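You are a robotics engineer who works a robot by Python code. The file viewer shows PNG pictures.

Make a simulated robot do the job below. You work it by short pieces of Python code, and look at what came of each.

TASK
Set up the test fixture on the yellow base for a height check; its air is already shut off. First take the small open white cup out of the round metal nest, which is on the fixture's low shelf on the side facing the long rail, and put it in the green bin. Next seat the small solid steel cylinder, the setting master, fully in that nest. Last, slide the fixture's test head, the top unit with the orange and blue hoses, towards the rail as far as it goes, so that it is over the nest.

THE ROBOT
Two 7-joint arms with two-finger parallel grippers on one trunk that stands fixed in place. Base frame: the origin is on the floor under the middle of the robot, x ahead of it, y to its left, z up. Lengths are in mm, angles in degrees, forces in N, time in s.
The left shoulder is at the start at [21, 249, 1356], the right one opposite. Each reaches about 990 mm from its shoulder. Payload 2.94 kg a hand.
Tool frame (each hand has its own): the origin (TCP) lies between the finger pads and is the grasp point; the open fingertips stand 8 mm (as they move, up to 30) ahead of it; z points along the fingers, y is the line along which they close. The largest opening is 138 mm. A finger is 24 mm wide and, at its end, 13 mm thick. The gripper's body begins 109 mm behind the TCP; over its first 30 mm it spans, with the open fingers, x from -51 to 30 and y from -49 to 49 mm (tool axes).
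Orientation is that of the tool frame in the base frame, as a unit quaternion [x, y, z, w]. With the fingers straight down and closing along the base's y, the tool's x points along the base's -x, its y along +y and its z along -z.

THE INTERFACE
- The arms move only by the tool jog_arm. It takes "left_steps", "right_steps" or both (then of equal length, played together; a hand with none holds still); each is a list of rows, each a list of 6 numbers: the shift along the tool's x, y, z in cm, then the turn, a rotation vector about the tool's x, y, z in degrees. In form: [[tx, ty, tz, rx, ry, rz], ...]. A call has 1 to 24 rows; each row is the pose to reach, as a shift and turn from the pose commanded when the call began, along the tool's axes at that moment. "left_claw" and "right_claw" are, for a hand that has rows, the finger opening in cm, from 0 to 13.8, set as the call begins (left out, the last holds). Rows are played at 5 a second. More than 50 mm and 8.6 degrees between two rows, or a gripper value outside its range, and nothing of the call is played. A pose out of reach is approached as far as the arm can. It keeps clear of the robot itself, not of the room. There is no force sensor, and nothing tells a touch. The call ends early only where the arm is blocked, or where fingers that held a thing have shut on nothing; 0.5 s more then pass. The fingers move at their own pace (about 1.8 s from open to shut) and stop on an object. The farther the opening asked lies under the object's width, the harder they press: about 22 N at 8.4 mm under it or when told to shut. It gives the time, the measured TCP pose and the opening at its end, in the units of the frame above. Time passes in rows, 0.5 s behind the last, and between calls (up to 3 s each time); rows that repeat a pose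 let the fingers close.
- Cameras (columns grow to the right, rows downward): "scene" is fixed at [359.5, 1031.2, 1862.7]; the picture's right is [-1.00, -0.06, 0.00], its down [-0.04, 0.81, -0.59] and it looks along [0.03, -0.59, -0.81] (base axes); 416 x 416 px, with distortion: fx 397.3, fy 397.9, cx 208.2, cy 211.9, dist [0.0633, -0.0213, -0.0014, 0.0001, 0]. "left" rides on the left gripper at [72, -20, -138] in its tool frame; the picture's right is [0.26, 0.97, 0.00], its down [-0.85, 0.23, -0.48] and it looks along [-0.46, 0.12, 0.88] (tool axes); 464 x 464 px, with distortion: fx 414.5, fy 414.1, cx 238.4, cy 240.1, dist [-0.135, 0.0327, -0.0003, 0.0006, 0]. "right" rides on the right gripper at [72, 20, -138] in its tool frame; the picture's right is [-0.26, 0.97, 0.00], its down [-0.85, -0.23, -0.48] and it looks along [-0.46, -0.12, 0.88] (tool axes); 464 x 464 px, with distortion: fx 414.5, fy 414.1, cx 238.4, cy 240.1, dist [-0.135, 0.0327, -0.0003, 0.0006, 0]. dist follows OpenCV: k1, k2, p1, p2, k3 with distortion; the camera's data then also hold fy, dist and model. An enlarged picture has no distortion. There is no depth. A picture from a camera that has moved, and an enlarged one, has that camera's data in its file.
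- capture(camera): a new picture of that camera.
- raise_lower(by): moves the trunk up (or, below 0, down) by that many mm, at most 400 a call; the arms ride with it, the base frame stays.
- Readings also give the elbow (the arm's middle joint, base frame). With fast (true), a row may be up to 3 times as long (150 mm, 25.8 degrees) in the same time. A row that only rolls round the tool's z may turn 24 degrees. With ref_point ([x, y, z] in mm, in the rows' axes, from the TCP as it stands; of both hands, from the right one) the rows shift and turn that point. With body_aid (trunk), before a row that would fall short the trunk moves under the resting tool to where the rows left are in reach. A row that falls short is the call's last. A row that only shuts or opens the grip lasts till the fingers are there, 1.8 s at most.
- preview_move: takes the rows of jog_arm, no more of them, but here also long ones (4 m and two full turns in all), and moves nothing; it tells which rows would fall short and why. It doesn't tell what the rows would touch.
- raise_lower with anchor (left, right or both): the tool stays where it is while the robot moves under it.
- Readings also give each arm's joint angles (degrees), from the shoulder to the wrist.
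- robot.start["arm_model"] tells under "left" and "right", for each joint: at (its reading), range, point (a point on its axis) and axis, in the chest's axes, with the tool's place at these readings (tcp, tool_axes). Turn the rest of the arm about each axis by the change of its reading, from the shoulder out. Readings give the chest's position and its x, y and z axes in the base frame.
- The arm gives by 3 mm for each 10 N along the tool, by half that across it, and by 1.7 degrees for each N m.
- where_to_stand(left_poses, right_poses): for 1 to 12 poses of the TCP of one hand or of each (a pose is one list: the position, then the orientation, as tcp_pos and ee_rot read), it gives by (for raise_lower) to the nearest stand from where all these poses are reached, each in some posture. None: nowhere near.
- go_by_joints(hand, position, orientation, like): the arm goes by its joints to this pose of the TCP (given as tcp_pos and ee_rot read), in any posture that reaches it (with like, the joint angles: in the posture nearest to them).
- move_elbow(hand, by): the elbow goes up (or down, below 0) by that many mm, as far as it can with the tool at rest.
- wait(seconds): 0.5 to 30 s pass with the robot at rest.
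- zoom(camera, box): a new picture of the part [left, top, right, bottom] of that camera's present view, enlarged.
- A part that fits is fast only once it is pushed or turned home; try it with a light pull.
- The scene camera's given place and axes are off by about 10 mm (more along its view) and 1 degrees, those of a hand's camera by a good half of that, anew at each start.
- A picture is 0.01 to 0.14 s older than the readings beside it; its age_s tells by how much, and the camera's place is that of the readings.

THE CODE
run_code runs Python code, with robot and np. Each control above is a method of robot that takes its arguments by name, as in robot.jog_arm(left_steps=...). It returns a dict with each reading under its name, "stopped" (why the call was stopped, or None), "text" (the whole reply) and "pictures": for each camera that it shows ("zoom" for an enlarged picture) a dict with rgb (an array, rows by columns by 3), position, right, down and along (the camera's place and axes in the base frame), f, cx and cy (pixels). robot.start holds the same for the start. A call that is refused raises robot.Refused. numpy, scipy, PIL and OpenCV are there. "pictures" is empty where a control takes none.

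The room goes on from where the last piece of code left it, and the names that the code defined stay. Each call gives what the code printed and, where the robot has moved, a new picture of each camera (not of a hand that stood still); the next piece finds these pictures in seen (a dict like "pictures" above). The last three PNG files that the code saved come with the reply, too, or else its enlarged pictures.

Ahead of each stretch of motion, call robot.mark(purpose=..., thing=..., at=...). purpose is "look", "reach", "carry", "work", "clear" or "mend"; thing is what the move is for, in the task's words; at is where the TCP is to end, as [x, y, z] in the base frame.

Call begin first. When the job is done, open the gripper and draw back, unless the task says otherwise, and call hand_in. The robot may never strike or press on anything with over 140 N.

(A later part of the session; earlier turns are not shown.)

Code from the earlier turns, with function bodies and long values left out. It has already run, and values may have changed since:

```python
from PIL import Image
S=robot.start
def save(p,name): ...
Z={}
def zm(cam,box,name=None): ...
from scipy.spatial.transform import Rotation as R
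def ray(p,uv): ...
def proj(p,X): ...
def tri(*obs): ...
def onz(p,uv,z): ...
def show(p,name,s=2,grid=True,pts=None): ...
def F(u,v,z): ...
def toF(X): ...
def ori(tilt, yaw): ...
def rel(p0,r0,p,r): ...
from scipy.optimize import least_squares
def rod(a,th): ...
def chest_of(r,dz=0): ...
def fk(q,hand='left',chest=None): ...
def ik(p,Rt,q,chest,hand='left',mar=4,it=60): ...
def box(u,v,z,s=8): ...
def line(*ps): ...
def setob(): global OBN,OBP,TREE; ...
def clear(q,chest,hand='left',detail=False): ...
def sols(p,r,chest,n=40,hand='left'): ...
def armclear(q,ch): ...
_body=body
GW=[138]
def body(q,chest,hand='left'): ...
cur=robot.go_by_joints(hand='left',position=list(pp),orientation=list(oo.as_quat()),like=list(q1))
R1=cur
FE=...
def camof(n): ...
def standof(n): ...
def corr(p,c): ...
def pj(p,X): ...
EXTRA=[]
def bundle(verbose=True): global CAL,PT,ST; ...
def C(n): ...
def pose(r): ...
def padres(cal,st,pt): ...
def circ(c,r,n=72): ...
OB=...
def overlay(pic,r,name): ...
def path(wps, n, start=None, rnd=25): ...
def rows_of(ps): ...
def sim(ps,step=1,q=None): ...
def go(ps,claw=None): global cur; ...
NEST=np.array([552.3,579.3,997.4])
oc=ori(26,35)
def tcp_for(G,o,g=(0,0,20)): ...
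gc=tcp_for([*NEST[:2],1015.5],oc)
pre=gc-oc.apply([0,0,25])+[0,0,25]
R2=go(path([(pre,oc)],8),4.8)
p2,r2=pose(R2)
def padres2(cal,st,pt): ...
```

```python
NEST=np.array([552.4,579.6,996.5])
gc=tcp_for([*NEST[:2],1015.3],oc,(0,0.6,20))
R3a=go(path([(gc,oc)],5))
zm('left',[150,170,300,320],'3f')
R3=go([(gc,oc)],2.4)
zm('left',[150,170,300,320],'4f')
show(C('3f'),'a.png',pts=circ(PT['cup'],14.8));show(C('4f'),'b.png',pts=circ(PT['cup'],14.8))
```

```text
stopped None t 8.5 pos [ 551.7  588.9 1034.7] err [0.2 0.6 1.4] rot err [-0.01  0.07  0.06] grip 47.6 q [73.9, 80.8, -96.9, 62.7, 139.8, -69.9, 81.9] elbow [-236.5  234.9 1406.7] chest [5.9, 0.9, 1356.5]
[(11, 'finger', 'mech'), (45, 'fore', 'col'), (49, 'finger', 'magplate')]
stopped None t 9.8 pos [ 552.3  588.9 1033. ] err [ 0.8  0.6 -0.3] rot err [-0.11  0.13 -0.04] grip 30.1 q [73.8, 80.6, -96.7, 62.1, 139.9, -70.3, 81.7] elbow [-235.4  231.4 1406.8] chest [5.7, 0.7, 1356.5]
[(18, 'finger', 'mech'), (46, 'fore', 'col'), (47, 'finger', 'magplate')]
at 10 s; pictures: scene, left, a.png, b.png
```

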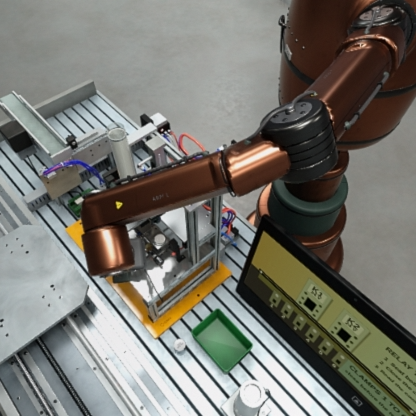

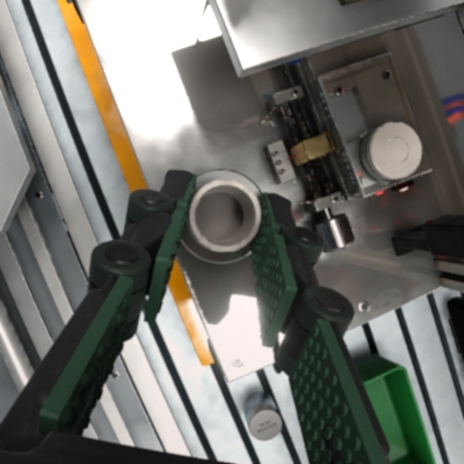

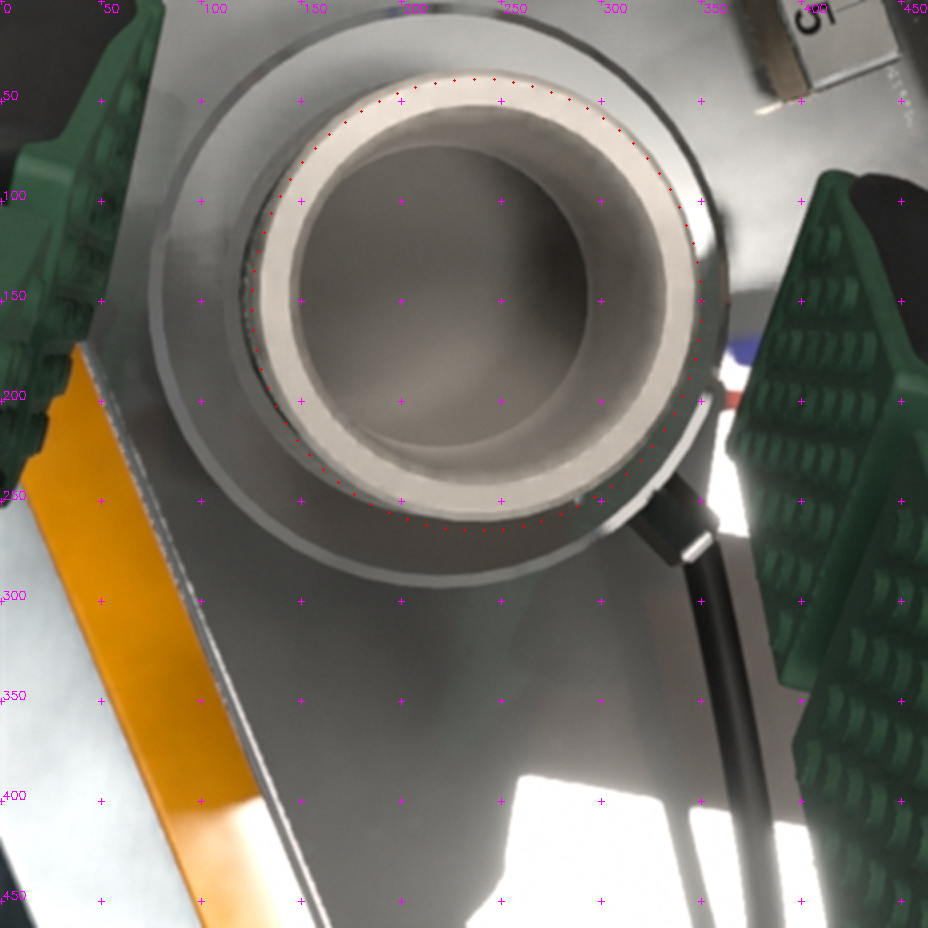

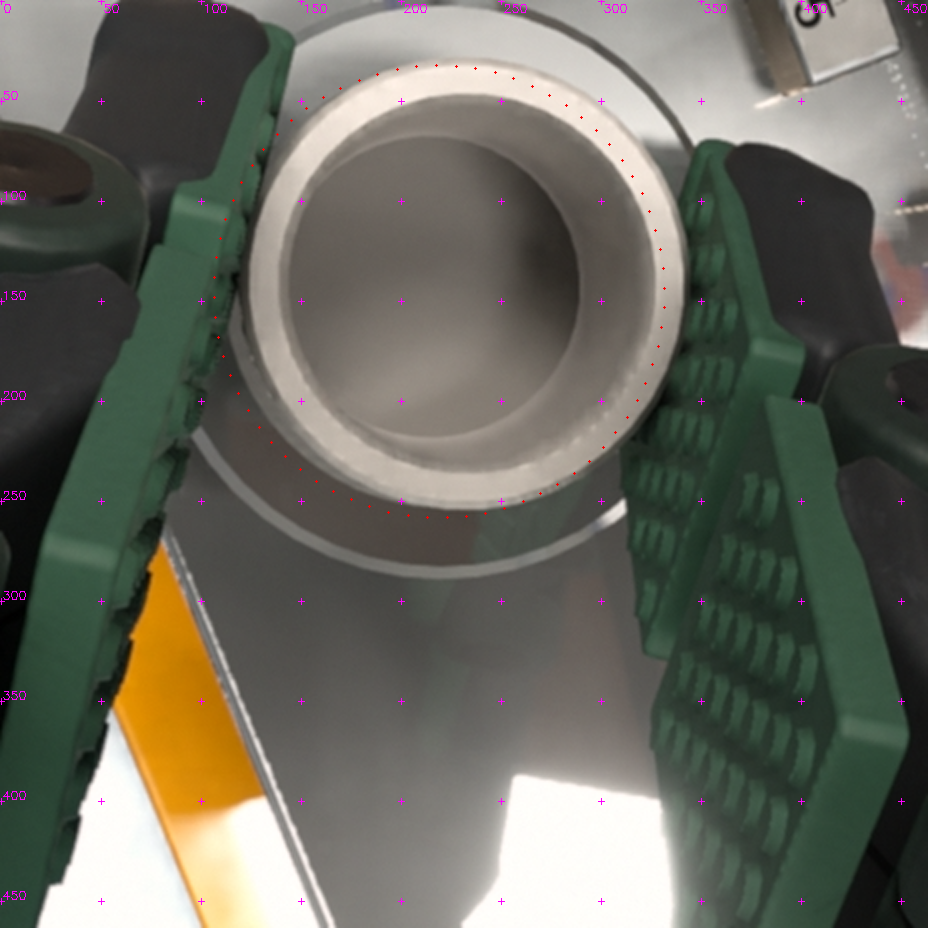

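```python
def body(q,chest,hand='left'):
    L=_body(q,chest,hand);t,T,P,A=fk(q,hand,chest);w=GW[0]/2;tip=30 if w<35 else 15
    for s in(-1,1):
        for x in(-6.5,6.5):
            L.append(('tip',t+T@[x,s*(w+6.5),tip-6],t+T@[x,s*(w+8),tip-20],7))
            L.append(('knuckle',t+T@[x,s*(w+12.5),tip-27],t+T@[x,s*(w+18),tip-55],9.5))
        L.append(('link',t+T@[0,s*(w+14),tip-58],t+T@[0,s*35,-110],15))
    return L
bw=[box((-113,-111),(199,319),(822,868),3),box((-22.5,-20.5),(199,319),(822,868),3),box((-108,-25),(194,196),(822,868),3),box((-108,-25),(322,324),(822,868),3)]
OB['bin']=np.vstack(bw);setob()
ch=chest_of(cur)
def fam(p,o):
    out=[]
    for j in [(60,80,-110),(45,78,-90),(35,77,-72),(26,76,-54),(18,74,-40)]:
        q=ik(p,o.as_matrix(),[*j,50,140,-55,80],ch)
        if q is not None: out.append((clear(q,ch,detail=True)[0],armclear(q,ch),q.round()))
    return out
GW[0]=42
for t,y in [(26,35),(26,55),(26,70),(22,60)]:
    o=ori(t,y)
    for x in fam(tcp_for(F(-69,250,853),o),o)[:4]: print('bin',t,y,x)
for t,y in [(26,0),(26,-15),(26,-30),(26,-40)]:
    o=ori(t,y)
    for x in fam(tcp_for(PT['master']-[0,0,10],o),o): print('mas',t,y,x)
```

```text
bin 26 35 ((0, 'knuckle', 'bin'), (57, 'wrist', 'pole'), array([ 46.,  84., -98.,  54., 157., -63.,  49.]))
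bin 26 35 ((0, 'knuckle', 'bin'), (57, 'wrist', 'pole'), array([ 37.,  85., -82.,  56., 148., -64.,  53.]))
bin 26 35 ((0, 'knuckle', 'bin'), (57, 'wrist', 'pole'), array([ 28.,  85., -69.,  58., 141., -65.,  57.]))
bin 26 35 ((0, 'knuckle', 'bin'), (49, 'fore', 'mon'), array([ 21.,  84., -56.,  59., 134., -67.,  60.]))
bin 26 55 ((4, 'knuckle', 'bin'), (70, 'wrist', 'pole'), array([ 47.,  79., -97.,  47., 149., -72.,  35.]))
bin 26 55 ((4, 'knuckle', 'bin'), (69, 'fore', 'mon'), array([ 40.,  80., -82.,  49., 140., -73.,  39.]))
bin 26 55 ((4, 'knuckle', 'bin'), (57, 'fore', 'mon'), array([ 33.,  80., -69.,  50., 132., -75.,  42.]))
bin 26 55 ((4, 'knuckle', 'bin'), (44, 'fore', 'mon'), array([ 27.,  79., -56.,  51., 124., -78.,  45.]))
bin 26 70 ((9, 'knuckle', 'bin'), (76, 'fore', 'mon'), array([ 49.,  75., -97.,  44., 142., -76.,  25.]))
bin 26 70 ((9, 'knuckle', 'bin'), (65, 'fore', 'mon'), array([ 42.,  76., -83.,  46., 133., -78.,  29.]))
bin 26 70 ((9, 'knuckle', 'bin'), (54, 'fore', 'mon'), array([ 36.,  76., -70.,  47., 125., -80.,  32.]))
bin 26 70 ((9, 'knuckle', 'bin'), (40, 'fore', 'mon'), array([ 31.,  76., -58.,  48., 118., -83.,  34.]))
bin 22 60 ((7, 'knuckle', 'bin'), (86, 'wrist', 'pole'), array([  50.,   82., -100.,   56.,  144.,  -65.,   36.]))
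bin 22 60 ((7, 'knuckle', 'bin'), (76, 'fore', 'mon'), array([ 42.,  83., -85.,  58., 136., -67.,  40.]))
bin 22 60 ((7, 'knuckle', 'bin'), (65, 'fore', 'mon'), array([ 34.,  83., -71.,  59., 128., -70.,  43.]))
bin 22 60 ((7, 'knuckle', 'bin'), (52, 'fore', 'mon'), array([ 27.,  82., -58.,  60., 122., -73.,  46.]))
mas 26 0 ((-6, 'knuckle', 'bin'), (65, 'wrist', 'pole'), array([ 45.,  81., -93.,  49., 160., -52.,  80.]))
mas 26 0 ((-6, 'knuckle', 'bin'), (65, 'wrist', 'pole'), array([ 40.,  81., -84.,  51., 154., -52.,  83.]))
mas 26 0 ((-6, 'knuckle', 'bin'), (64, 'fore', 'mon'), array([ 34.,  81., -71.,  53., 145., -53.,  87.]))
mas 26 0 ((-6, 'knuckle', 'bin'), (52, 'fore', 'mon'), array([ 27.,  81., -60.,  54., 137., -54.,  91.]))
mas 26 0 ((-6, 'knuckle', 'bin'), (41, 'fore', 'mon'), array([ 23.,  80., -51.,  55., 131., -56.,  94.]))
mas 26 -15 ((-9, 'knuckle', 'bin'), (67, 'wrist', 'pole'), array([ 46.,  86., -95.,  62., 160., -38.,  95.]))
mas 26 -15 ((-8, 'knuckle', 'bin'), (67, 'wrist', 'pole'), array([ 41.,  87., -88.,  63., 155., -38.,  98.]))
mas 26 -15 ((-8, 'knuckle', 'bin'), (66, 'fore', 'mon'), array([ 33.,  87., -76.,  65., 146., -39., 103.]))
mas 26 -15 ((-8, 'knuckle', 'bin'), (55, 'fore', 'mon'), array([ 25.,  86., -63.,  66., 138., -40., 108.]))
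mas 26 -15 ((-9, 'knuckle', 'bin'), (47, 'fore', 'mon'), array([ 19.,  85., -54.,  67., 132., -41., 111.]))
mas 26 -30 ((-7, 'knuckle', 'bin'), (75, 'wrist', 'pole'), array([  52.,   89., -104.,   72.,  160.,  -25.,  111.]))
mas 26 -30 ((-7, 'knuckle', 'bin'), (70, 'fore', 'mon'), array([ 46.,  90., -95.,  74., 152., -24., 116.]))
mas 26 -30 ((-7, 'knuckle', 'bin'), (60, 'fore', 'mon'), array([ 37.,  91., -84.,  76., 143., -25., 123.]))
mas 26 -30 ((-7, 'knuckle', 'bin'), (51, 'fore', 'mon'), array([ 29.,  91., -73.,  77., 135., -26., 129.]))
mas 26 -30 ((-7, 'knuckle', 'bin'), (44, 'fore', 'mon'), array([ 23.,  90., -64.,  78., 129., -27., 132.]))
mas 26 -40 ((-3, 'knuckle', 'bin'), (73, 'fore', 'mon'), array([  59.,   90., -114.,   77.,  160.,  -16.,  122.]))
mas 26 -40 ((-3, 'knuckle', 'bin'), (62, 'fore', 'mon'), array([  53.,   91., -106.,   80.,  147.,  -15.,  132.]))
mas 26 -40 ((-3, 'knuckle', 'bin'), (52, 'fore', 'mon'), array([ 46.,  92., -96.,  82., 136., -15., 141.]))
mas 26 -40 ((-3, 'knuckle', 'bin'), (43, 'fore', 'mon'), array([ 38.,  93., -87.,  84., 127., -16., 149.]))
mas 26 -40 ((-3, 'knuckle', 'bin'), (37, 'fore', 'mon'), array([ 32.,  93., -80.,  84., 121., -16., 153.]))
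at 10 s; pictures: none, as the robot has not moved
```

```python
def rrect(u0,u1,v0,v1,z,r=7):
    pts=[]
    for cu,cv,a0 in [(u1-r,v1-r,0),(u0+r,v1-r,90),(u0+r,v0+r,180),(u1-r,v0+r,270)]:
        pts+=[F(cu+r*np.cos(a),cv+r*np.sin(a),z) for a in np.radians(np.linspace(a0,a0+90,5))]
    return line(*pts,pts[0])[::2]
for z in (864,868,872):
    print(z,'1mas',[toF(onz(C('1mas'),q,z))[:2] for q in [(420,328),(463,447),(463,288)]],'s_mas',[toF(onz(C('s_mas'),q,z))[:2] for q in [(331,96),(415,192),(395,1)]],'l_b',[toF(onz(C('l_b'),q,z))[:2] for q in [(168,283),(366,171),(88,140)]])
print('inner/far',[toF(onz(C('1bin'),q,868))[:2] for q in [(205,140),(272,328),(266,345),(135,403)]])
show(C('1mas'),'a.png',pts=rrect(-113,-20.5,194,324,868))
p3,r3=pose(R3)
zm('left',[70,150,370,450],'4g')
kp=[p3+r3.apply([13,s*(15+y),z]) for s in(-1,1) for y in(0,5,10,15,20,25,30) for z in(30,20,10,0,-10,-20,-30)]
pc=C('4g');show(pc,'b.png',pts=np.array(kp))
def ontool(pc,uv,pose_,x):
    o,d=ray(pc,uv);o=pose_[1].inv().apply(o-pose_[0]);d=pose_[1].inv().apply(d);return (o+d*(x-o[0])/d[0]).round(1)
show(zm('scene',[70,190,200,320]),'c.png')
```

```text
864 1mas [array([-20.7, 200.7]), array([-20.2, 234. ]), array([-34.7, 195.5])] s_mas [array([-20.3, 201. ]), array([-20.2, 231.4]), array([-46.8, 193.9])] l_b [array([-19. , 201.9]), array([-18.8, 319.8]), array([-107.7,  193.7])]
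868 1mas [array([-20.2, 199.6]), array([-19.5, 232.5]), array([-34. , 194.4])] s_mas [array([-19.6, 202.2]), array([-19.4, 232.4]), array([-46., 195.])] l_b [array([-19.9, 201.5]), array([-19.7, 318.6]), array([-108. ,  193.3])]
872 1mas [array([-19.5, 198.4]), array([-19. , 231.1]), array([-33.3, 193.3])] s_mas [array([-18.8, 203.2]), array([-18.7, 233.3]), array([-45.1, 196.2])] l_b [array([-20.8, 201. ]), array([-20.5, 317.5]), array([-108.4,  192.8])]
inner/far [array([-113.6,  201.9]), array([-113.1,  316.1]), array([-106.6,  323.8]), array([-25.7, 323.4])]
at 10 s; pictures: a.png, b.png, c.png
```

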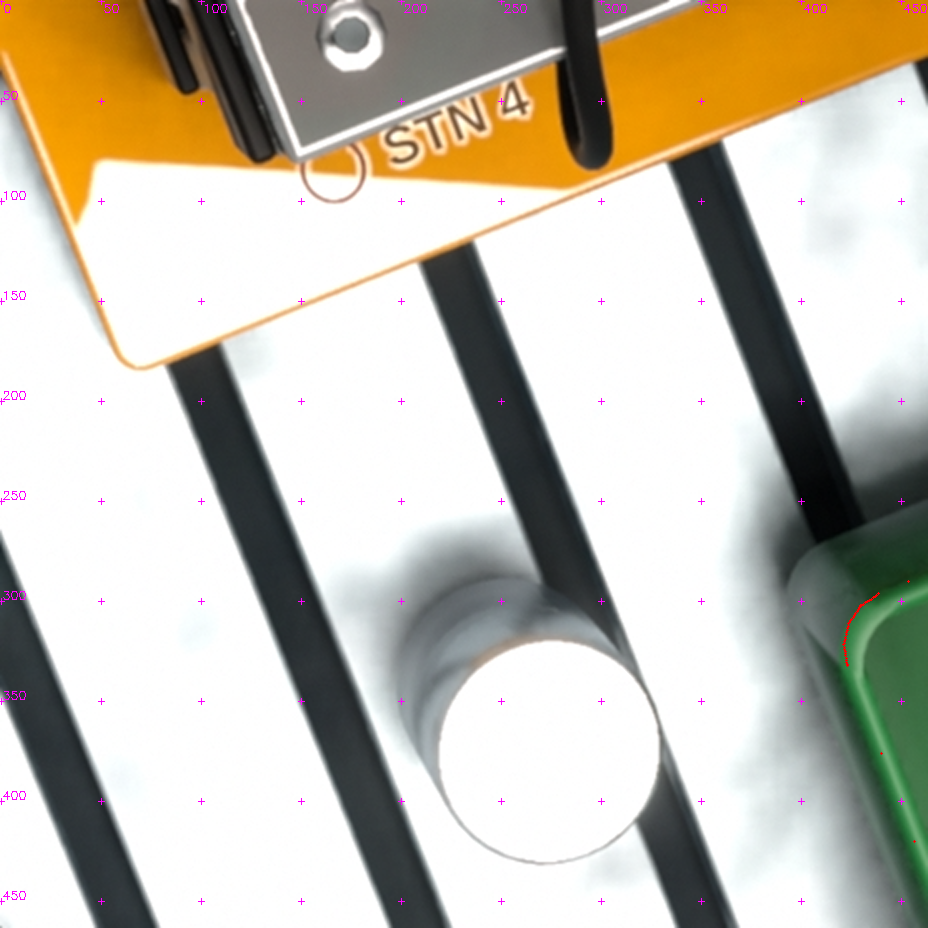

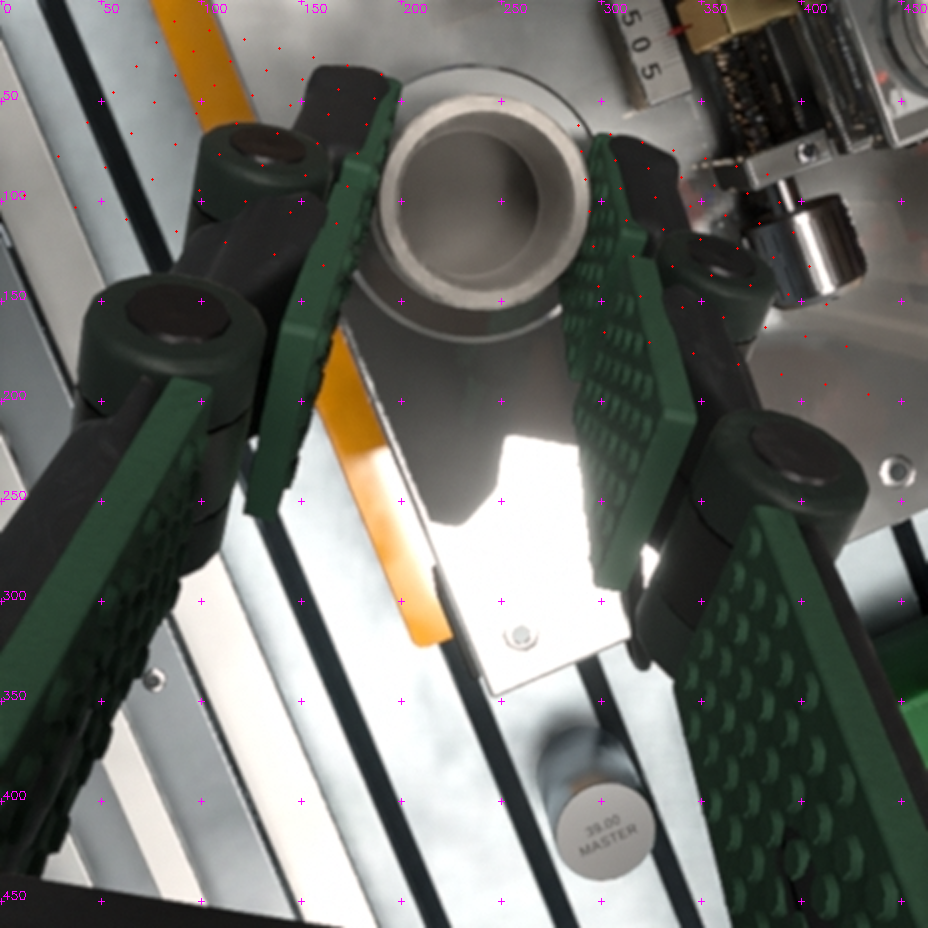

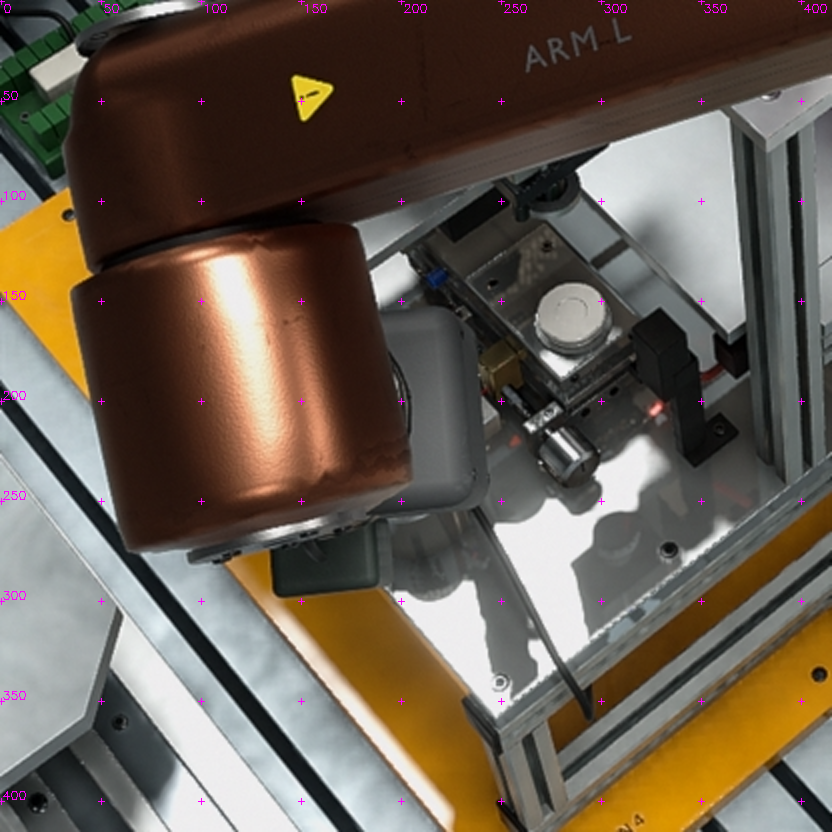

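```python
for nm,uv,x in [('tipL',(157,36),11),('tipR',(337,80),11),('k1L c',(133,73),14.5),('k1R c',(361,129),14.5),('k1L out',(99,76),12.5),('k1R out',(387,140),12.5),('k2L c',(89,156),16),('k2R c',(397,227),16),('k2L out',(43,158),13.5),('k2R out',(433,243),13.5)]:
    print(nm,ontool(pc,uv,(p3,r3),x))
def body(q,chest,hand='left'):
    L=_body(q,chest,hand);t,T,P,A=fk(q,hand,chest);w=GW[0]/2;tip=30 if w<35 else 15
    for s in(-1,1):
        for x in(-7,7):
            L.append(('tip',t+T@[x*.8,s*(w+6.5),tip-6],t+T@[x*.8,s*(w+7),tip-20],6.5))
            L.append(('knuckle',t+T@[x,s*(w+13.5),tip-30],t+T@[x,s*(w+15),tip-65],9))
        L.append(('link',t+T@[0,s*(w+14),tip-65],t+T@[0,s*35,-110],15))
    return L
ob=ori(26,68);BIN=F(-67,252,853.5);gb=tcp_for(BIN,ob)
GW[0]=30
om=ori(26,45)
w=[(gc+[0,0,48],oc),(tcp_for(F(-25,150,1055),om),om),(tcp_for(F(-62,240,985),ob),ob),(gb+[0,0,65],ob)]
ps=path(w,20,rnd=18);qq=sim(ps)
print([toF(p+r.apply([0,0,20])) for p,r in ps])
print(robot.preview_move(left_steps=rows_of(ps+[(gb,ob)]))['text'])
```

```text
tipL [ 11.  -24.3  29.2]
tipR [11.  31.  31.2]
k1L c [ 14.5 -25.1  -8. ]
k1R c [14.5 31.3 -7.7]
k1L out [ 12.5 -32.3  -9.8]
k1R out [12.5 39.2 -5.9]
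k2L c [ 16.  -25.4 -49.4]
k2R c [ 16.   31.1 -49.7]
k2L out [ 13.5 -32.9 -49.4]
k2R out [ 13.5  39.6 -48.4]
0 [   4.1   21.8 1037.4] [ 74.  81. -97.  63. 140. -70.  82.] [(14, 'tip', 'mech'), (19, 'knuckle', 'mech')]
1 [   4.1   21.8 1046.6] [ 75.  82. -97.  64. 139. -71.  83.] [(15, 'tip', 'mech'), (19, 'tip', 'mech')]
2 [   4.1   21.8 1060.8] [ 77.  83. -97.  64. 139. -72.  84.] [(23, 'tip', 'mech'), (24, 'tip', 'mech')]
3 [   3.4   26.1 1075.4] [ 78.  84. -97.  65. 139. -73.  84.] [(33, 'tip', 'mech'), (34, 'tip', 'mech')]
4 [   0.3   44.2 1079.9] [ 78.  86. -97.  66. 139. -74.  82.] [(35, 'tip', 'mech'), (37, 'tip', 'mech')]
5 [  -3.9   68.9 1078.4] [ 77.  88. -97.  66. 139. -76.  78.] [(39, 'tip', 'mech'), (41, 'tip', 'mech')]
6 [  -8.1   93.7 1076.8] [ 76.  89. -97.  66. 139. -77.  75.] [(46, 'cam', 'hose'), (49, 'tip', 'sens')]
7 [ -12.4  118.4 1075.3] [ 74.  91. -97.  66. 139. -78.  71.] [(52, 'cam', 'hose'), (59, 'tip', 'mech')]
8 [ -16.6  143.  1073.5] [ 73.  92. -97.  65. 140. -79.  67.] [(64, 'cam', 'hose'), (71, 'tip', 'tower')]
9 [ -22.5  164.8 1065.5] [ 71.  93. -97.  65. 140. -80.  62.] [(75, 'tip', 'shelf'), (77, 'cam', 'hose')]
10 [ -29.9  183.7 1050.9] [ 69.  92. -98.  64. 139. -81.  56.] [(73, 'tip', 'shelf'), (74, 'tip', 'shelf')]
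11 [ -37.4  202.4 1035.8] [ 67.  92. -98.  63. 139. -81.  49.] [(77, 'tip', 'shelf'), (78, 'tip', 'shelf')]
12 [ -44.9  221.1 1020.8] [ 65.  91. -98.  62. 138. -81.  43.] [(86, 'tip', 'shelf'), (89, 'tip', 'shelf')]
13 [ -51.7  237.8 1005.2] [ 63.  91. -99.  62. 138. -81.  38.] [(99, 'tip', 'shelf'), (100, 'knuckle', 'shelf')]
14 [-55.  246.  987.4] [ 61.  90. -99.  60. 138. -80.  35.] [(87, 'link', 'pole'), (90, 'knuckle', 'pole')]
15 [-56.3 249.2 970.2] [ 59.  88. -99.  59. 139. -79.  34.] [(78, 'tip', 'bin'), (79, 'link', 'pole')]
16 [-57.4 251.7 956.5] [ 57.  87. -99.  58. 140. -78.  33.] [(65, 'tip', 'bin'), (69, 'tip', 'bin')]
17 [-58.1 253.5 946.3] [ 56.  86. -99.  56. 141. -77.  32.] [(57, 'tip', 'bin'), (60, 'tip', 'bin')]
18 [-58.6 254.7 939.6] [ 56.  85. -99.  55. 141. -77.  31.] [(52, 'tip', 'bin'), (54, 'tip', 'bin')]
19 [-58.9 255.3 936.5] [ 55.  85. -99.  55. 141. -77.  31.] [(49, 'tip', 'bin'), (51, 'tip', 'bin')]
[array([  -0.9,   14.6, 1019.4]), array([  -0.9,   14.6, 1028.6]), array([  -0.9,   14.6, 1042.8]), array([  -1.7,   18.9, 1057.4]), array([  -4.9,   37.2, 1061.9]), array([  -9.4,   62.1, 1060.4]), array([ -13.8,   87. , 1058.9]), array([ -18.2,  111.9, 1057.3]), array([ -22.7,  136.7, 1055.5]), array([ -28.9,  158.9, 1047.5]), array([ -36.8,  178.3, 1032.9]), array([ -44.8,  197.6, 1017.9]), array([ -52.7,  217. , 1002.8]), array([-59.7, 234.3, 987.2]), array([-63.1, 242.7, 969.4]), array([-64.5, 245.9, 952.3]), array([-65.5, 248.4, 938.5]), array([-66.3, 250.2, 928.3]), array([-66.8, 251.4, 921.7]), array([-67. , 252. , 918.5])]
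every row is in reach
at 10 s; pictures: scene
```

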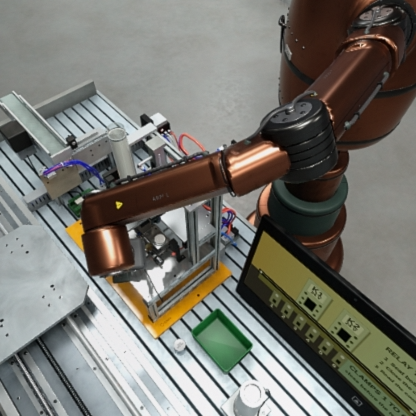

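```python
robot.mark(purpose='carry',thing='small open white cup to the green bin',at=list(gb))
R5=go(path(w,23,rnd=18))
p5,r5=pose(R5)
zm('left',[60,60,404,404],'5bin')
show(C('5bin'),'a.png',pts=np.vstack([rrect(-113.3,-19.8,194,324,868),circ(F(-67,252,822),15)]))
```

```text
stopped None t 15.0 pos [342.1 707.6 937.2] err [ 0.2 -1.3  0.7] rot err [ 0.4   0.04 -0.06] grip 30.1 q [54.9, 85.2, -97.7, 56.1, 140.0, -76.6, 31.7] elbow [-251.3  289.9 1364.6] chest [5.8, 1.0, 1356.7]
[(50, 'tip', 'bin'), (52, 'tip', 'bin'), (53, 'tip', 'bin')]
at 15 s; pictures: scene, left, a.png
```

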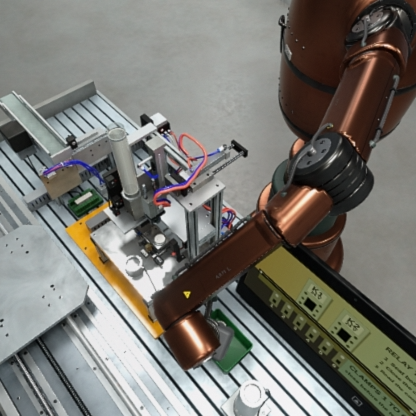

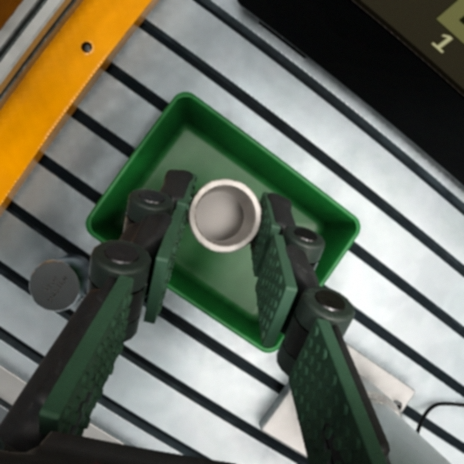

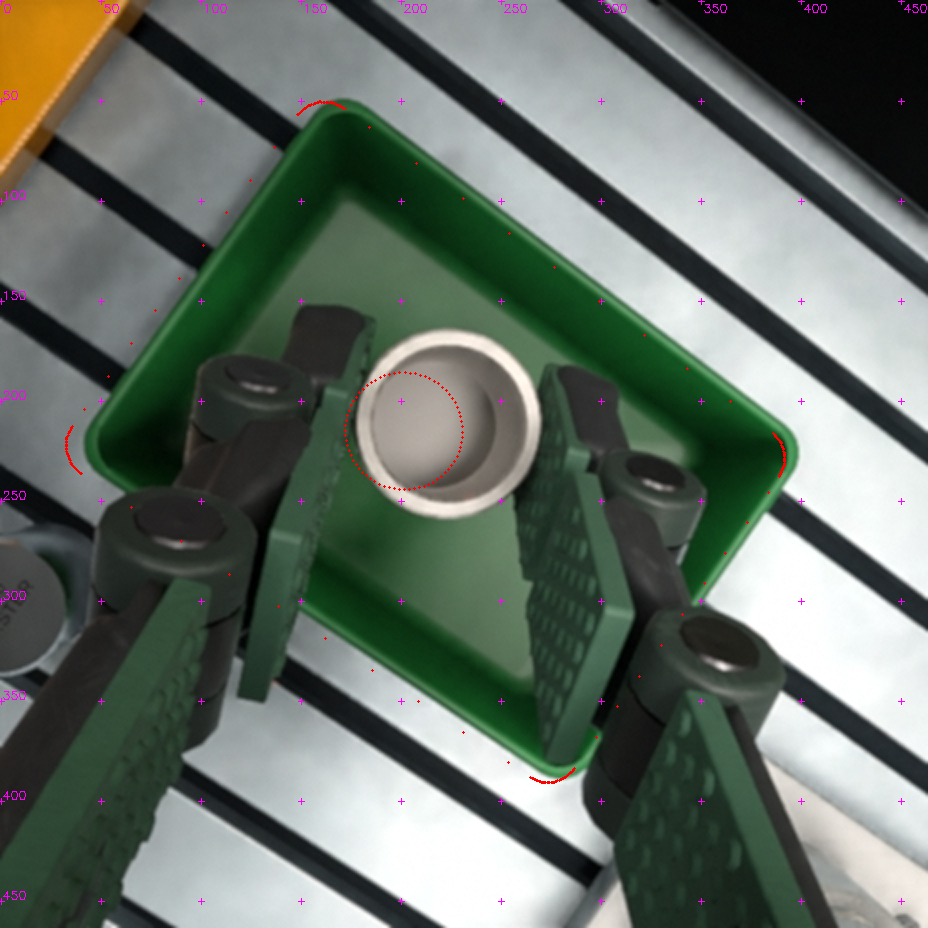

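```python
Z['5full']=seen['left']
def campose(pic,p,r):
    q=dict(pic);M0=R.from_quat(S['left_ee_rot']).inv().apply(np.stack([S['pictures']['left'][k] for k in('right','down','along')]))
    q['position']=p+r.apply(CAMT);q['right'],q['down'],q['along']=r.apply(CAMR);return q
for n,rr in [('l_a',S),('1cup',R1),('2cup',R2),('3f',R3a),('4f',R3),('4g',R3),('5bin',R5),('5full',R5)]:
    p,r=pose(rr);print(n,r.inv().apply(Z[n]['position']-p).round(2),r.inv().apply(Z[n]['right']).round(4),r.inv().apply(Z[n]['along']).round(4))
print('floor',tri((C('5bin'),(174,98)),(C('s_b'),(241,97)),(C('1bin'),(165,150))))
show(zm('scene',[113,244,153,284],'s_nest'),'a.png')
show(zm('left',[10,225,130,345],'5mas'),'b.png');show(zm('left',[50,10,130,90],'5scr'),'c.png')
print(Z['5mas']['position'],Z['5bin']['position'])
GW[0]=42;sim(path([(gb,ob)],4))
```

```text
l_a [  71.48  -20.01 -138.  ] [0.2594 0.9657 0.0001] [-0.4602  0.1236  0.8792]
1cup [  72.41  -21.   -138.01] [0.2596 0.9656 0.0019] [-0.4616  0.1224  0.8786]
2cup [  73.07  -19.93 -137.07] [0.2616 0.9652 0.0002] [-0.4605  0.1245  0.8789]
3f [  72.87  -20.29 -136.05] [0.2608 0.9654 0.002 ] [-0.4591  0.1222  0.88  ]
4f [  73.26  -17.49 -137.87] [0.2627 0.9649 0.0005] [-0.4586  0.1244  0.8799]
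4g [  73.26  -17.49 -137.87] [0.2627 0.9649 0.0005] [-0.4586  0.1244  0.8799]
5bin [  72.77  -18.48 -138.63] [0.2608 0.9654 0.0002] [-0.4578  0.1236  0.8804]
5full [  72.77  -18.48 -138.63] [0.2608 0.9654 0.0002] [-0.4578  0.1236  0.8804]
floor (array([344.3, 644.1, 835.7]), [1.6, 1.2, 2.6])
[ 357.4  695.  1093.6] [ 357.4  695.  1093.6]
0 [-58.9 255.3 924. ] [ 53.  83. -97.  53. 141. -77.  30.] [(38, 'tip', 'bin'), (39, 'tip', 'bin')]
1 [-58.9 255.3 901.9] [ 51.  80. -97.  50. 142. -76.  29.] [(25, 'tip', 'bin'), (25, 'tip', 'bin')]
2 [-58.9 255.3 880.6] [ 49.  77. -96.  45. 142. -76.  27.] [(11, 'knuckle', 'bin'), (19, 'tip', 'bin')]
3 [-58.9 255.3 871.5] [ 48.  75. -96.  43. 143. -76.  26.] [(7, 'knuckle', 'bin'), (17, 'knuckle', 'bin')]
at 15 s; pictures: a.png, b.png, c.png
```

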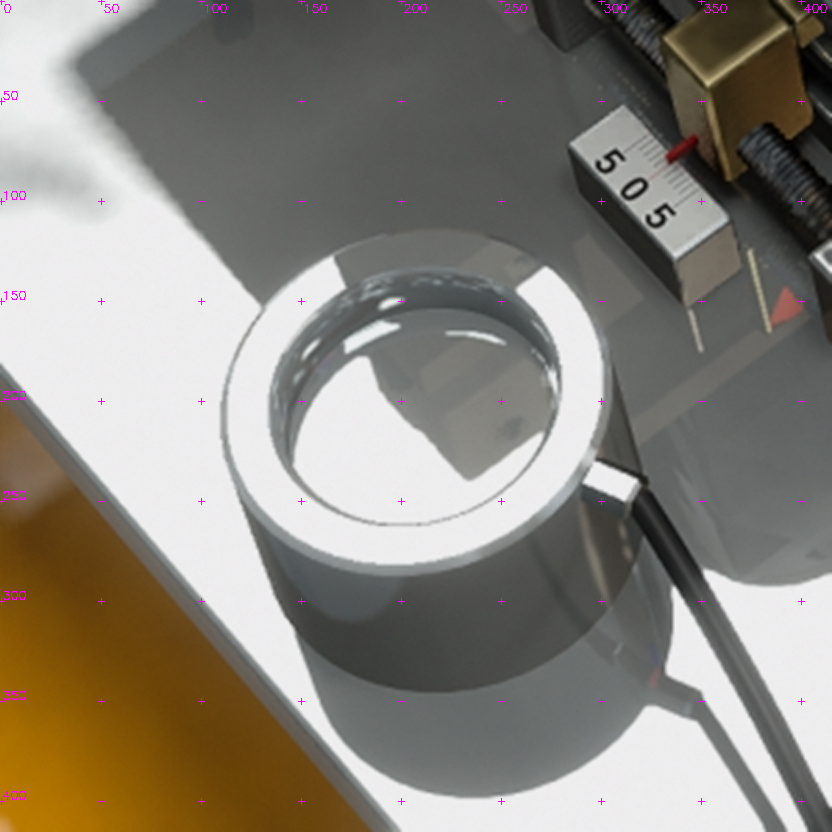

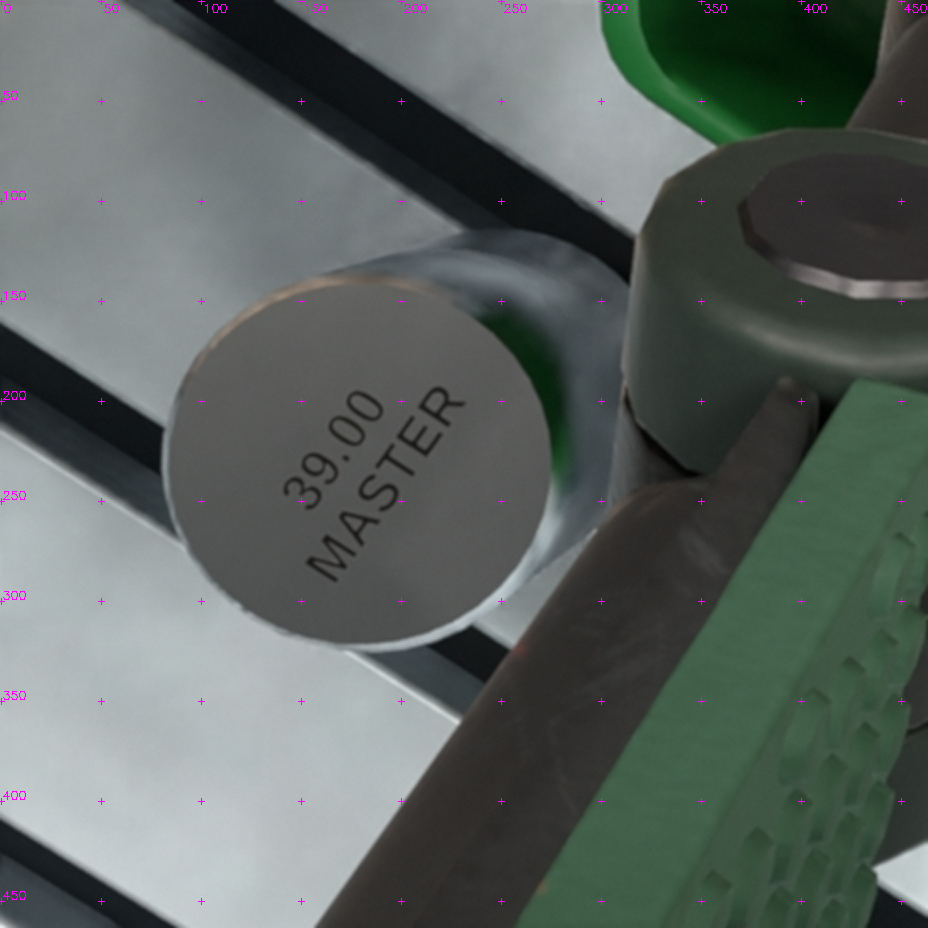

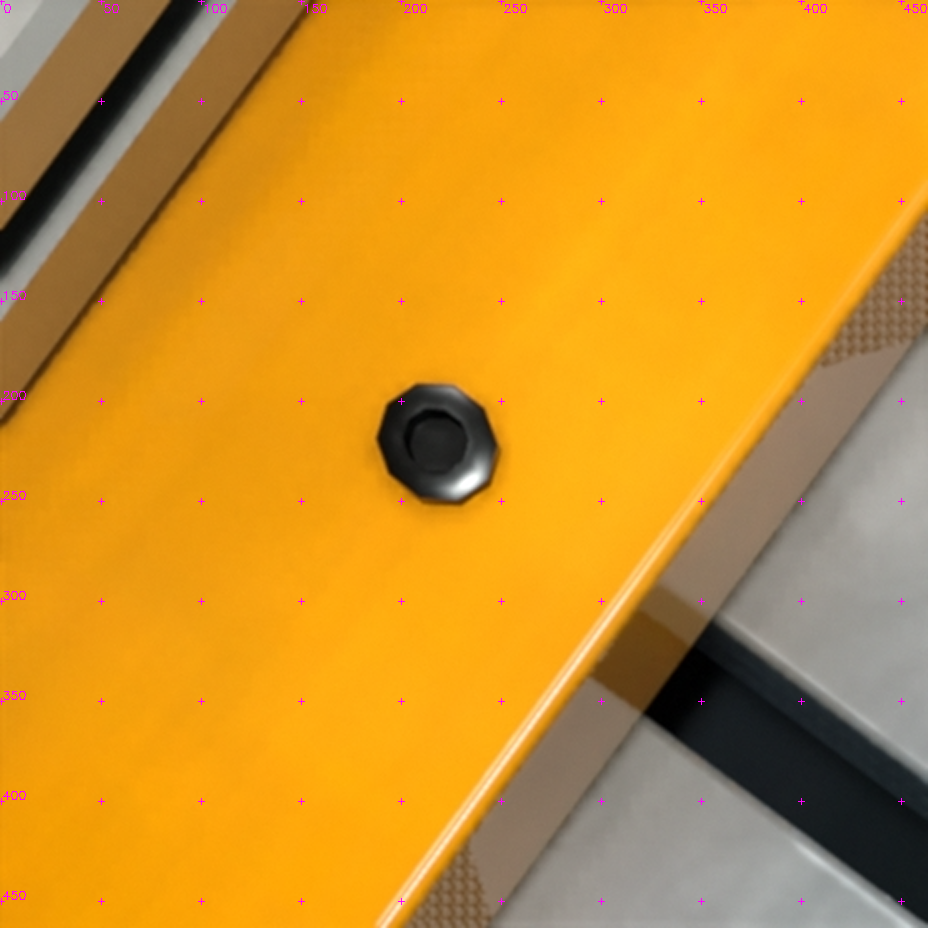

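```python
import inspect
FE['master'].append(('5mas',179,231,2));FE['scrY'].append(('5scr',218,221,2))
FE['cup'].append(('3f',236.5,147,1))
FE['nest'].append(('s_nest',207.5,199,1.5));FE['nest'].append(('3f',219,147,1.5))
FE['b1']=[('s_b',241,59,2),('1bin',201,133,2),('5bin',171,49,1.5)]
FE['b2']=[('s_b',386,210,2),('1bin',271,339,2),('5bin',398,227,1.5)]
STS=[.7,.7,.7,.13,.13,.13]
def bundle(verbose=True):
    global CAL,PT,ST
    names=list(FE);stands=sorted({standof(o[0]) for v in FE.values() for o in v if camof(o[0])=='l'})
    X0=np.concatenate([tri(*[(Z[n],(a,b)) for n,a,b,s in FE[k]])[0] for k in names]);ns=len(stands)
    def un(x): return {'s':x[:6],'l':x[6:12]},{s:x[12+6*i:18+6*i] for i,s in enumerate(stands)},dict(zip(names,x[12+6*ns:].reshape(-1,3)))
    def res(x,det=False):
        cal,st,pt=un(x);r=[];Cc={};D={}
        for k in names:
            for n,a,b,s in FE[k]:
                if n not in Cc: Cc[n]=corr(Z[n],cal[camof(n)]+(st[standof(n)] if camof(n)=='l' else 0))
                e=pj(Cc[n],pt[k])-[a,b];r+=list(e/s/0.7);D.setdefault(k,[]).append(round(float(np.linalg.norm(e)),1))
        r+=list(x[:6]/[7,7,15,.7,.7,.7])+list(x[6:12]/[4,4,6,.4,.4,.4])
        for s in stands: r+=list(st[s]/STS)
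        for f in EXTRA: r+=list(f(cal,st,pt))
        return D if det else np.array(r)
    o=least_squares(res,np.r_[np.zeros(12+6*ns),X0],loss='soft_l1',f_scale=2)
    CAL,ST,PT=un(o.x);sd=np.sqrt(np.diag(np.linalg.inv(o.jac.T@o.jac)));sc,_,sp=un(sd);D=res(o.x,True)
    print('cost',o.cost,{k:v.round(2) for k,v in CAL.items()},sc['l'].round(2),{k:v.round(2) for k,v in ST.items()})
    for k in (names if verbose is True else verbose or []): print(k,PT[k].round(1),toF(PT[k]),sp[k].round(1),D[k])
# pictures in the tool frame (nominal mount), free of pose noise
CAMT=np.array([72.3,-19.6,-137.8]);_r=np.array([.2605,.9655,0]);_a=np.array([-.4597,.1240,.8794]);CAMR=np.array([_r,np.cross(_a,_r),_a])
def toolpic(n,cal=None):
    q=dict(Z[n]);q['position']=CAMT;q['right'],q['down'],q['along']=CAMR;return corr(q,CAL['l'] if cal is None else cal)
def padres(cal,st,pt):
    r=[]
    for n,x,y,z,uv,s in [('1fl',11.5,-69,8,(232,78),8),('1fl',-11.5,-69,8,(221,295),8),('1fr',11.5,69,8,(144,46),8),('1fr',-11.5,69,8,(55,220),8),('2f',11.5,-23.8,29.5,(100,84),4),('2f',11.5,23.8,29.5,(388,160),4),('2f',-11.5,23.8,29.5,(347,279),4)]:
        r+=list((pj(toolpic(n,cal['l']),[x,y,z])-uv)/s)
    return r
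EXTRA[:]=[padres];bundle(['cup','nest','master','b1','b2','scrY','zero']);print(np.round(padres(CAL,ST,PT),1))
print('floor',tri((C('5bin'),(174,98)),(C('s_b'),(241,97)),(C('1bin'),(165,150))),tri((C('5bin'),(350,222)),(C('1bin'),(222,305)),(C('l_p'),(76,42))))
print('table',tri((C('5scr'),(357,310)),(C('1scr'),(417,366)))) 
show(zm('left',[130,80,260,210],'5c'),'a.png')
```

```text
cost 24.37935823919665 {'s': array([ 6.8 ,  2.06, 19.54, -0.6 ,  0.28,  0.02]), 'l': array([ 4.87,  1.7 , -1.86,  0.29,  0.55, -0.11])} [0.53 0.41 0.87 0.1  0.13 0.16] {'1': array([-0.12,  0.39, -0.08,  0.03,  0.1 , -0.06]), '2': array([ 0.3 , -0.34,  0.02, -0.01, -0.03,  0.06]), '3': array([ 0.61,  0.37,  0.02, -0.05,  0.04, -0.  ]), '5': array([-0.87,  0.07,  0.38, -0.04, -0.1 , -0.05]), 'l': array([-0.09,  0.32, -0.23,  0.03,  0.02,  0.03])}
cup [ 552.9  579.4 1023.7] [  -1.2   14.5 1023.7] [0.5 0.5 1.4] [1.7, 1.1, 0.8, 0.5, 0.2]
nest [553.  579.4 995.4] [ -1.1  14.4 995.4] [0.5 0.5 1.4] [1.4, 1.5, 0.4, 1.6, 0.4]
master [435.3 723.6 857.3] [ 17.6 199.6 857.3] [0.8 0.7 1.4] [0.5, 0.5, 0.4, 0.1, 0.4]
b1 [344.2 629.6 867.4] [-113.3  197.6  867.4] [0.9 0.9 2.3] [1.7, 0.5, 0.4]
b2 [257.  719.1 867.9] [-111.7  322.5  867.9] [1.2 1.  2.1] [1.2, 0.8, 0.4]
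scrY [399.4 581.4 831.3] [-108.3  124.4  831.3] [0.8 0.7 1.5] [0.3, 0.2, 1.1, 0.4]
zero [535.6 541.1 978.8] [-40.5  -0.4 978.8] [0.6 0.6 1.5] [0.2, 0.2, 0.2]
[-0.1  0.  -0.3 -0.6  0.2 -0.1  0.2 -0.2  0.5  0.2 -0.  -0.3 -0.2 -0.3]
floor (array([345. , 644.1, 837. ]), [0.9, 1.6, 1.9]) (array([267.7, 717. , 826.8]), [2.7, 1.6, 1.2])
table (array([377.6, 583.2, 846. ]), [16.2, 16.2])
at 15 s; pictures: a.png
```

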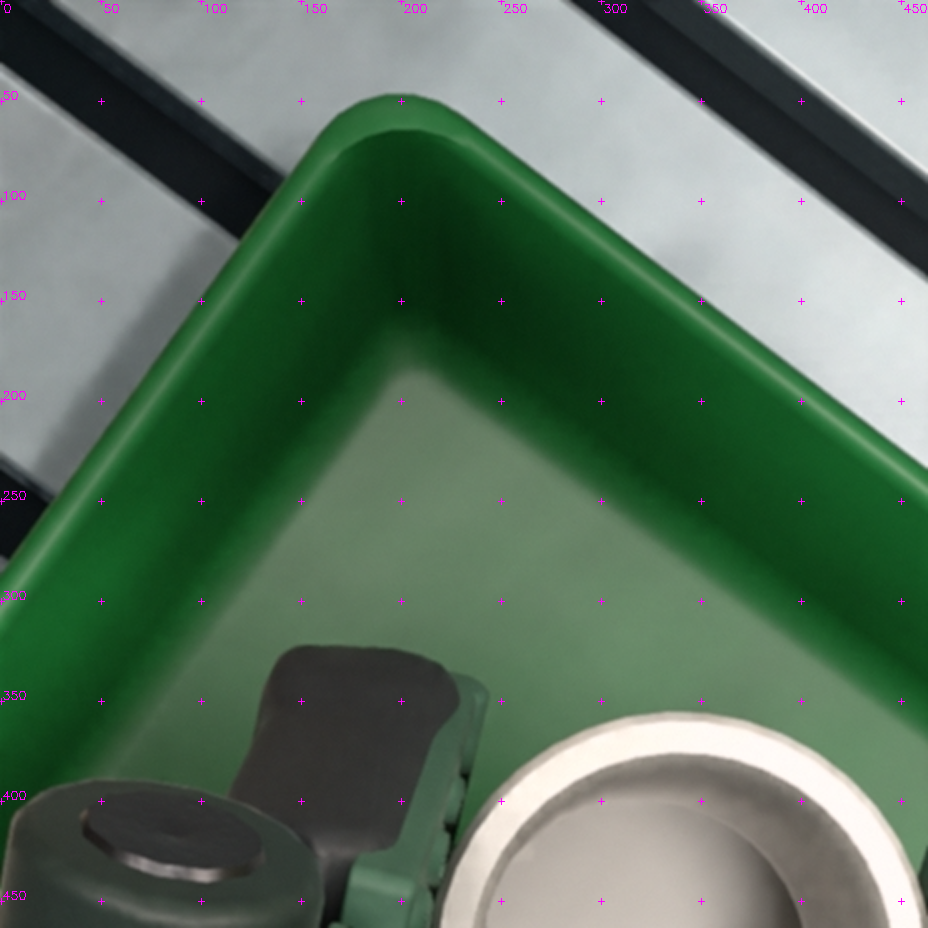

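```python
BIN=F(-70,255,853);gb=tcp_for(BIN,ob)
robot.mark(purpose='carry',thing='small open white cup to the green bin',at=list(gb))
go(path([(gb,ob)],6))
zm('left',[150,150,300,300],'6a')
robot.mark(purpose='clear',thing='small open white cup',at=list(gb))
R6=go([(gb,ob)],4.0)
zm('left',[150,150,300,300],'6b')
Image.fromarray(np.hstack([Z['6a']['rgb'],Z['6b']['rgb']])).save('a.png')
```

```text
stopped None t 16.6 pos [338.3 710.2 870.2] err [ 0.7  1.3 -0.8] rot err [ 0.4   0.04 -0.06] grip 30.1 q [47.9, 75.9, -96.0, 44.1, 142.7, -75.5, 26.4] elbow [-246.9  264.2 1307.6] chest [5.4, 1.6, 1358.0]
[(11, 'knuckle', 'bin'), (21, 'tip', 'bin'), (22, 'link', 'bin')]
stopped None t 17.2 pos [338.  710.1 870.4] err [ 0.4  1.2 -0.6] rot err [-0.11 -0.03 -0.09] grip 39.9 q [47.6, 75.6, -95.6, 43.1, 142.9, -76.2, 25.9] elbow [-248.5  260.1 1305.1] chest [5.3, 1.6, 1358.0]
[(9, 'knuckle', 'bin'), (20, 'knuckle', 'bin'), (20, 'tip', 'bin')]
at 17 s; pictures: scene, left, a.png
```

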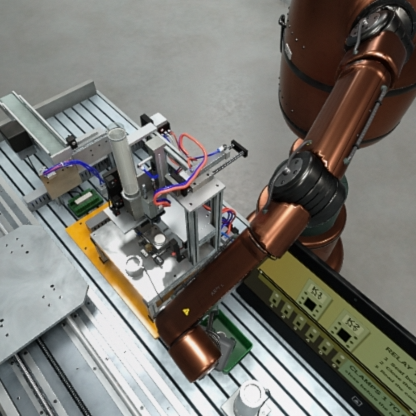

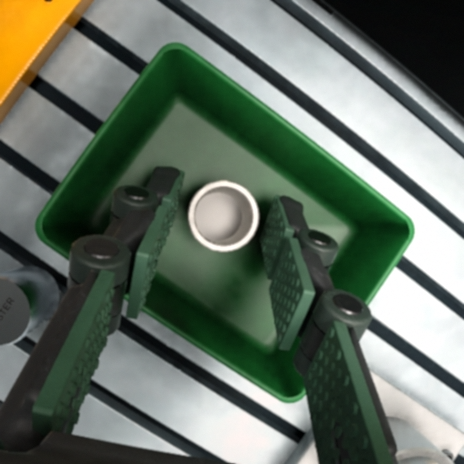

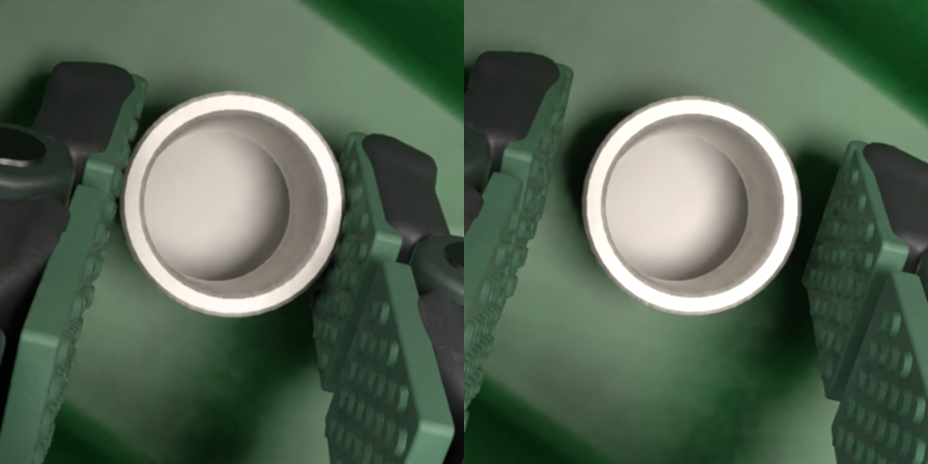

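```python
def body(q,chest,hand='left'):
    L=_body(q,chest,hand);t,T,P,A=fk(q,hand,chest);w=GW[0]/2;tip=30 if w<35 else 15
    for s in(-1,1):
        for x in(-1,1):
            L.append(('tip',t+T@[x*9,s*(w+10),tip-3],t+T@[x*9,s*(w+10),tip-30],3.5))
            L.append(('tip',t+T@[x*9,s*(w+3),tip-3],t+T@[x*9,s*(w+3),tip-30],3.5))
            L.append(('knuckle',t+T@[x*11,s*(w+13),tip-38],t+T@[x*11,s*(w+13),tip-79],8))
        L.append(('link',t+T@[0,s*(w+14),tip-79],t+T@[0,s*35,-110],15))
    return L
OB['bin']=np.vstack([np.vstack([np.linspace(a,b,6) for a,b in zip(rr[:-1],rr[1:])]) for rr in [rrect(-113.5,-20,195,324.5,z) for z in np.arange(822,868.1,2.3)]]);
OB['cup']=np.vstack([circ([*BIN[:2],z],15,30) for z in range(822,860,4)]);setob();ch=chest_of(cur)
GW[0]=40
for t,y in [(26,10),(26,18),(26,25),(26,32),(24,30),(24,38)]:
    o=ori(t,y);q=ik(tcp_for(PT['master']-[0,0,8],o),o.as_matrix(),[45,76,-94,40,152,-62,60],ch)
    print(t,y,None if q is None else (q.round(),clear(q,ch,detail=True)[:2],armclear(q,ch)))
```

```text
26 10 (array([ 45.,  75., -92.,  38., 159., -62.,  71.]), [(1, 'knuckle', 'bin'), (4, 'knuckle', 'bin')], (68, 'wrist', 'pole'))
26 18 (array([ 45.,  69., -88.,  25., 155., -72.,  63.]), [(3, 'tip', 'bin'), (5, 'knuckle', 'bin')], (50, 'upper', 'mon'))
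26 25 None
26 32 None
24 30 None
24 38 None
at 17 s; pictures: none, as the robot has not moved
```

```python
for t,y in [(26,14),(23,16),(23,20),(23,24),(21,20),(21,25),(21,30)]:
    o=ori(t,y);q=ik(tcp_for(PT['master']-[0,0,8],o),o.as_matrix(),[45,76,-94,40,152,-62,60],ch)
    print(t,y,None if q is None else (q.round(),clear(q,ch,detail=True)[:2],armclear(q,ch)))
for t,y in [(26,35),(23,35),(23,45),(21,35),(21,45)]:
    o=ori(t,y);q=ik(tcp_for(NEST+[0,0,22],o),o.as_matrix(),R3['left_joint angles'],ch)
    print('nest',t,y,q.round(),[c for c in clear(q,ch,detail=True) if c[1] not in('tip','knuckle')][:3])
```

```text
26 14 (array([ 45.,  73., -90.,  33., 157., -66.,  67.]), [(3, 'knuckle', 'bin'), (3, 'tip', 'bin')], (67, 'upper', 'mon'))
23 16 (array([ 47.,  74., -93.,  38., 154., -63.,  68.]), [(3, 'tip', 'bin'), (4, 'knuckle', 'bin')], (77, 'fore', 'mon'))
23 20 (array([ 47.,  72., -92.,  33., 153., -67.,  64.]), [(3, 'tip', 'bin'), (5, 'knuckle', 'bin')], (69, 'upper', 'mon'))
23 24 (array([ 47.,  69., -90.,  27., 151., -71.,  60.]), [(2, 'tip', 'bin'), (6, 'knuckle', 'bin')], (55, 'upper', 'mon'))
21 20 (array([ 49.,  74., -94.,  39., 152., -63.,  67.]), [(3, 'tip', 'bin'), (5, 'knuckle', 'bin')], (80, 'fore', 'mon'))
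21 25 (array([ 48.,  71., -93.,  34., 150., -67.,  62.]), [(2, 'tip', 'bin'), (6, 'knuckle', 'bin')], (70, 'upper', 'mon'))
21 30 (array([ 48.,  68., -91.,  26., 148., -72.,  57.]), [(3, 'tip', 'bin'), (6, 'knuckle', 'bin')], (54, 'upper', 'mon'))
nest 26 35 [ 74.  81. -97.  63. 140. -70.  82.] [(46, 'fore', 'col'), (52, 'link', 'head'), (58, 'cam', 'head')]
nest 23 35 [ 76.  82. -99.  67. 136. -68.  85.] [(33, 'fore', 'col'), (48, 'link', 'head'), (52, 'cam', 'head')]
nest 23 45 [ 75.  78. -97.  61. 136. -74.  76.] [(30, 'fore', 'col'), (49, 'cam', 'head'), (55, 'link', 'head')]
nest 21 35 [  77.   82. -100.   69.  134.  -66.   88.] [(25, 'fore', 'col'), (46, 'link', 'head'), (48, 'cam', 'head')]
nest 21 45 [ 76.  79. -98.  64. 134. -72.  78.] [(24, 'fore', 'col'), (44, 'cam', 'head'), (52, 'link', 'head')]
at 17 s; pictures: none, as the robot has not moved
```

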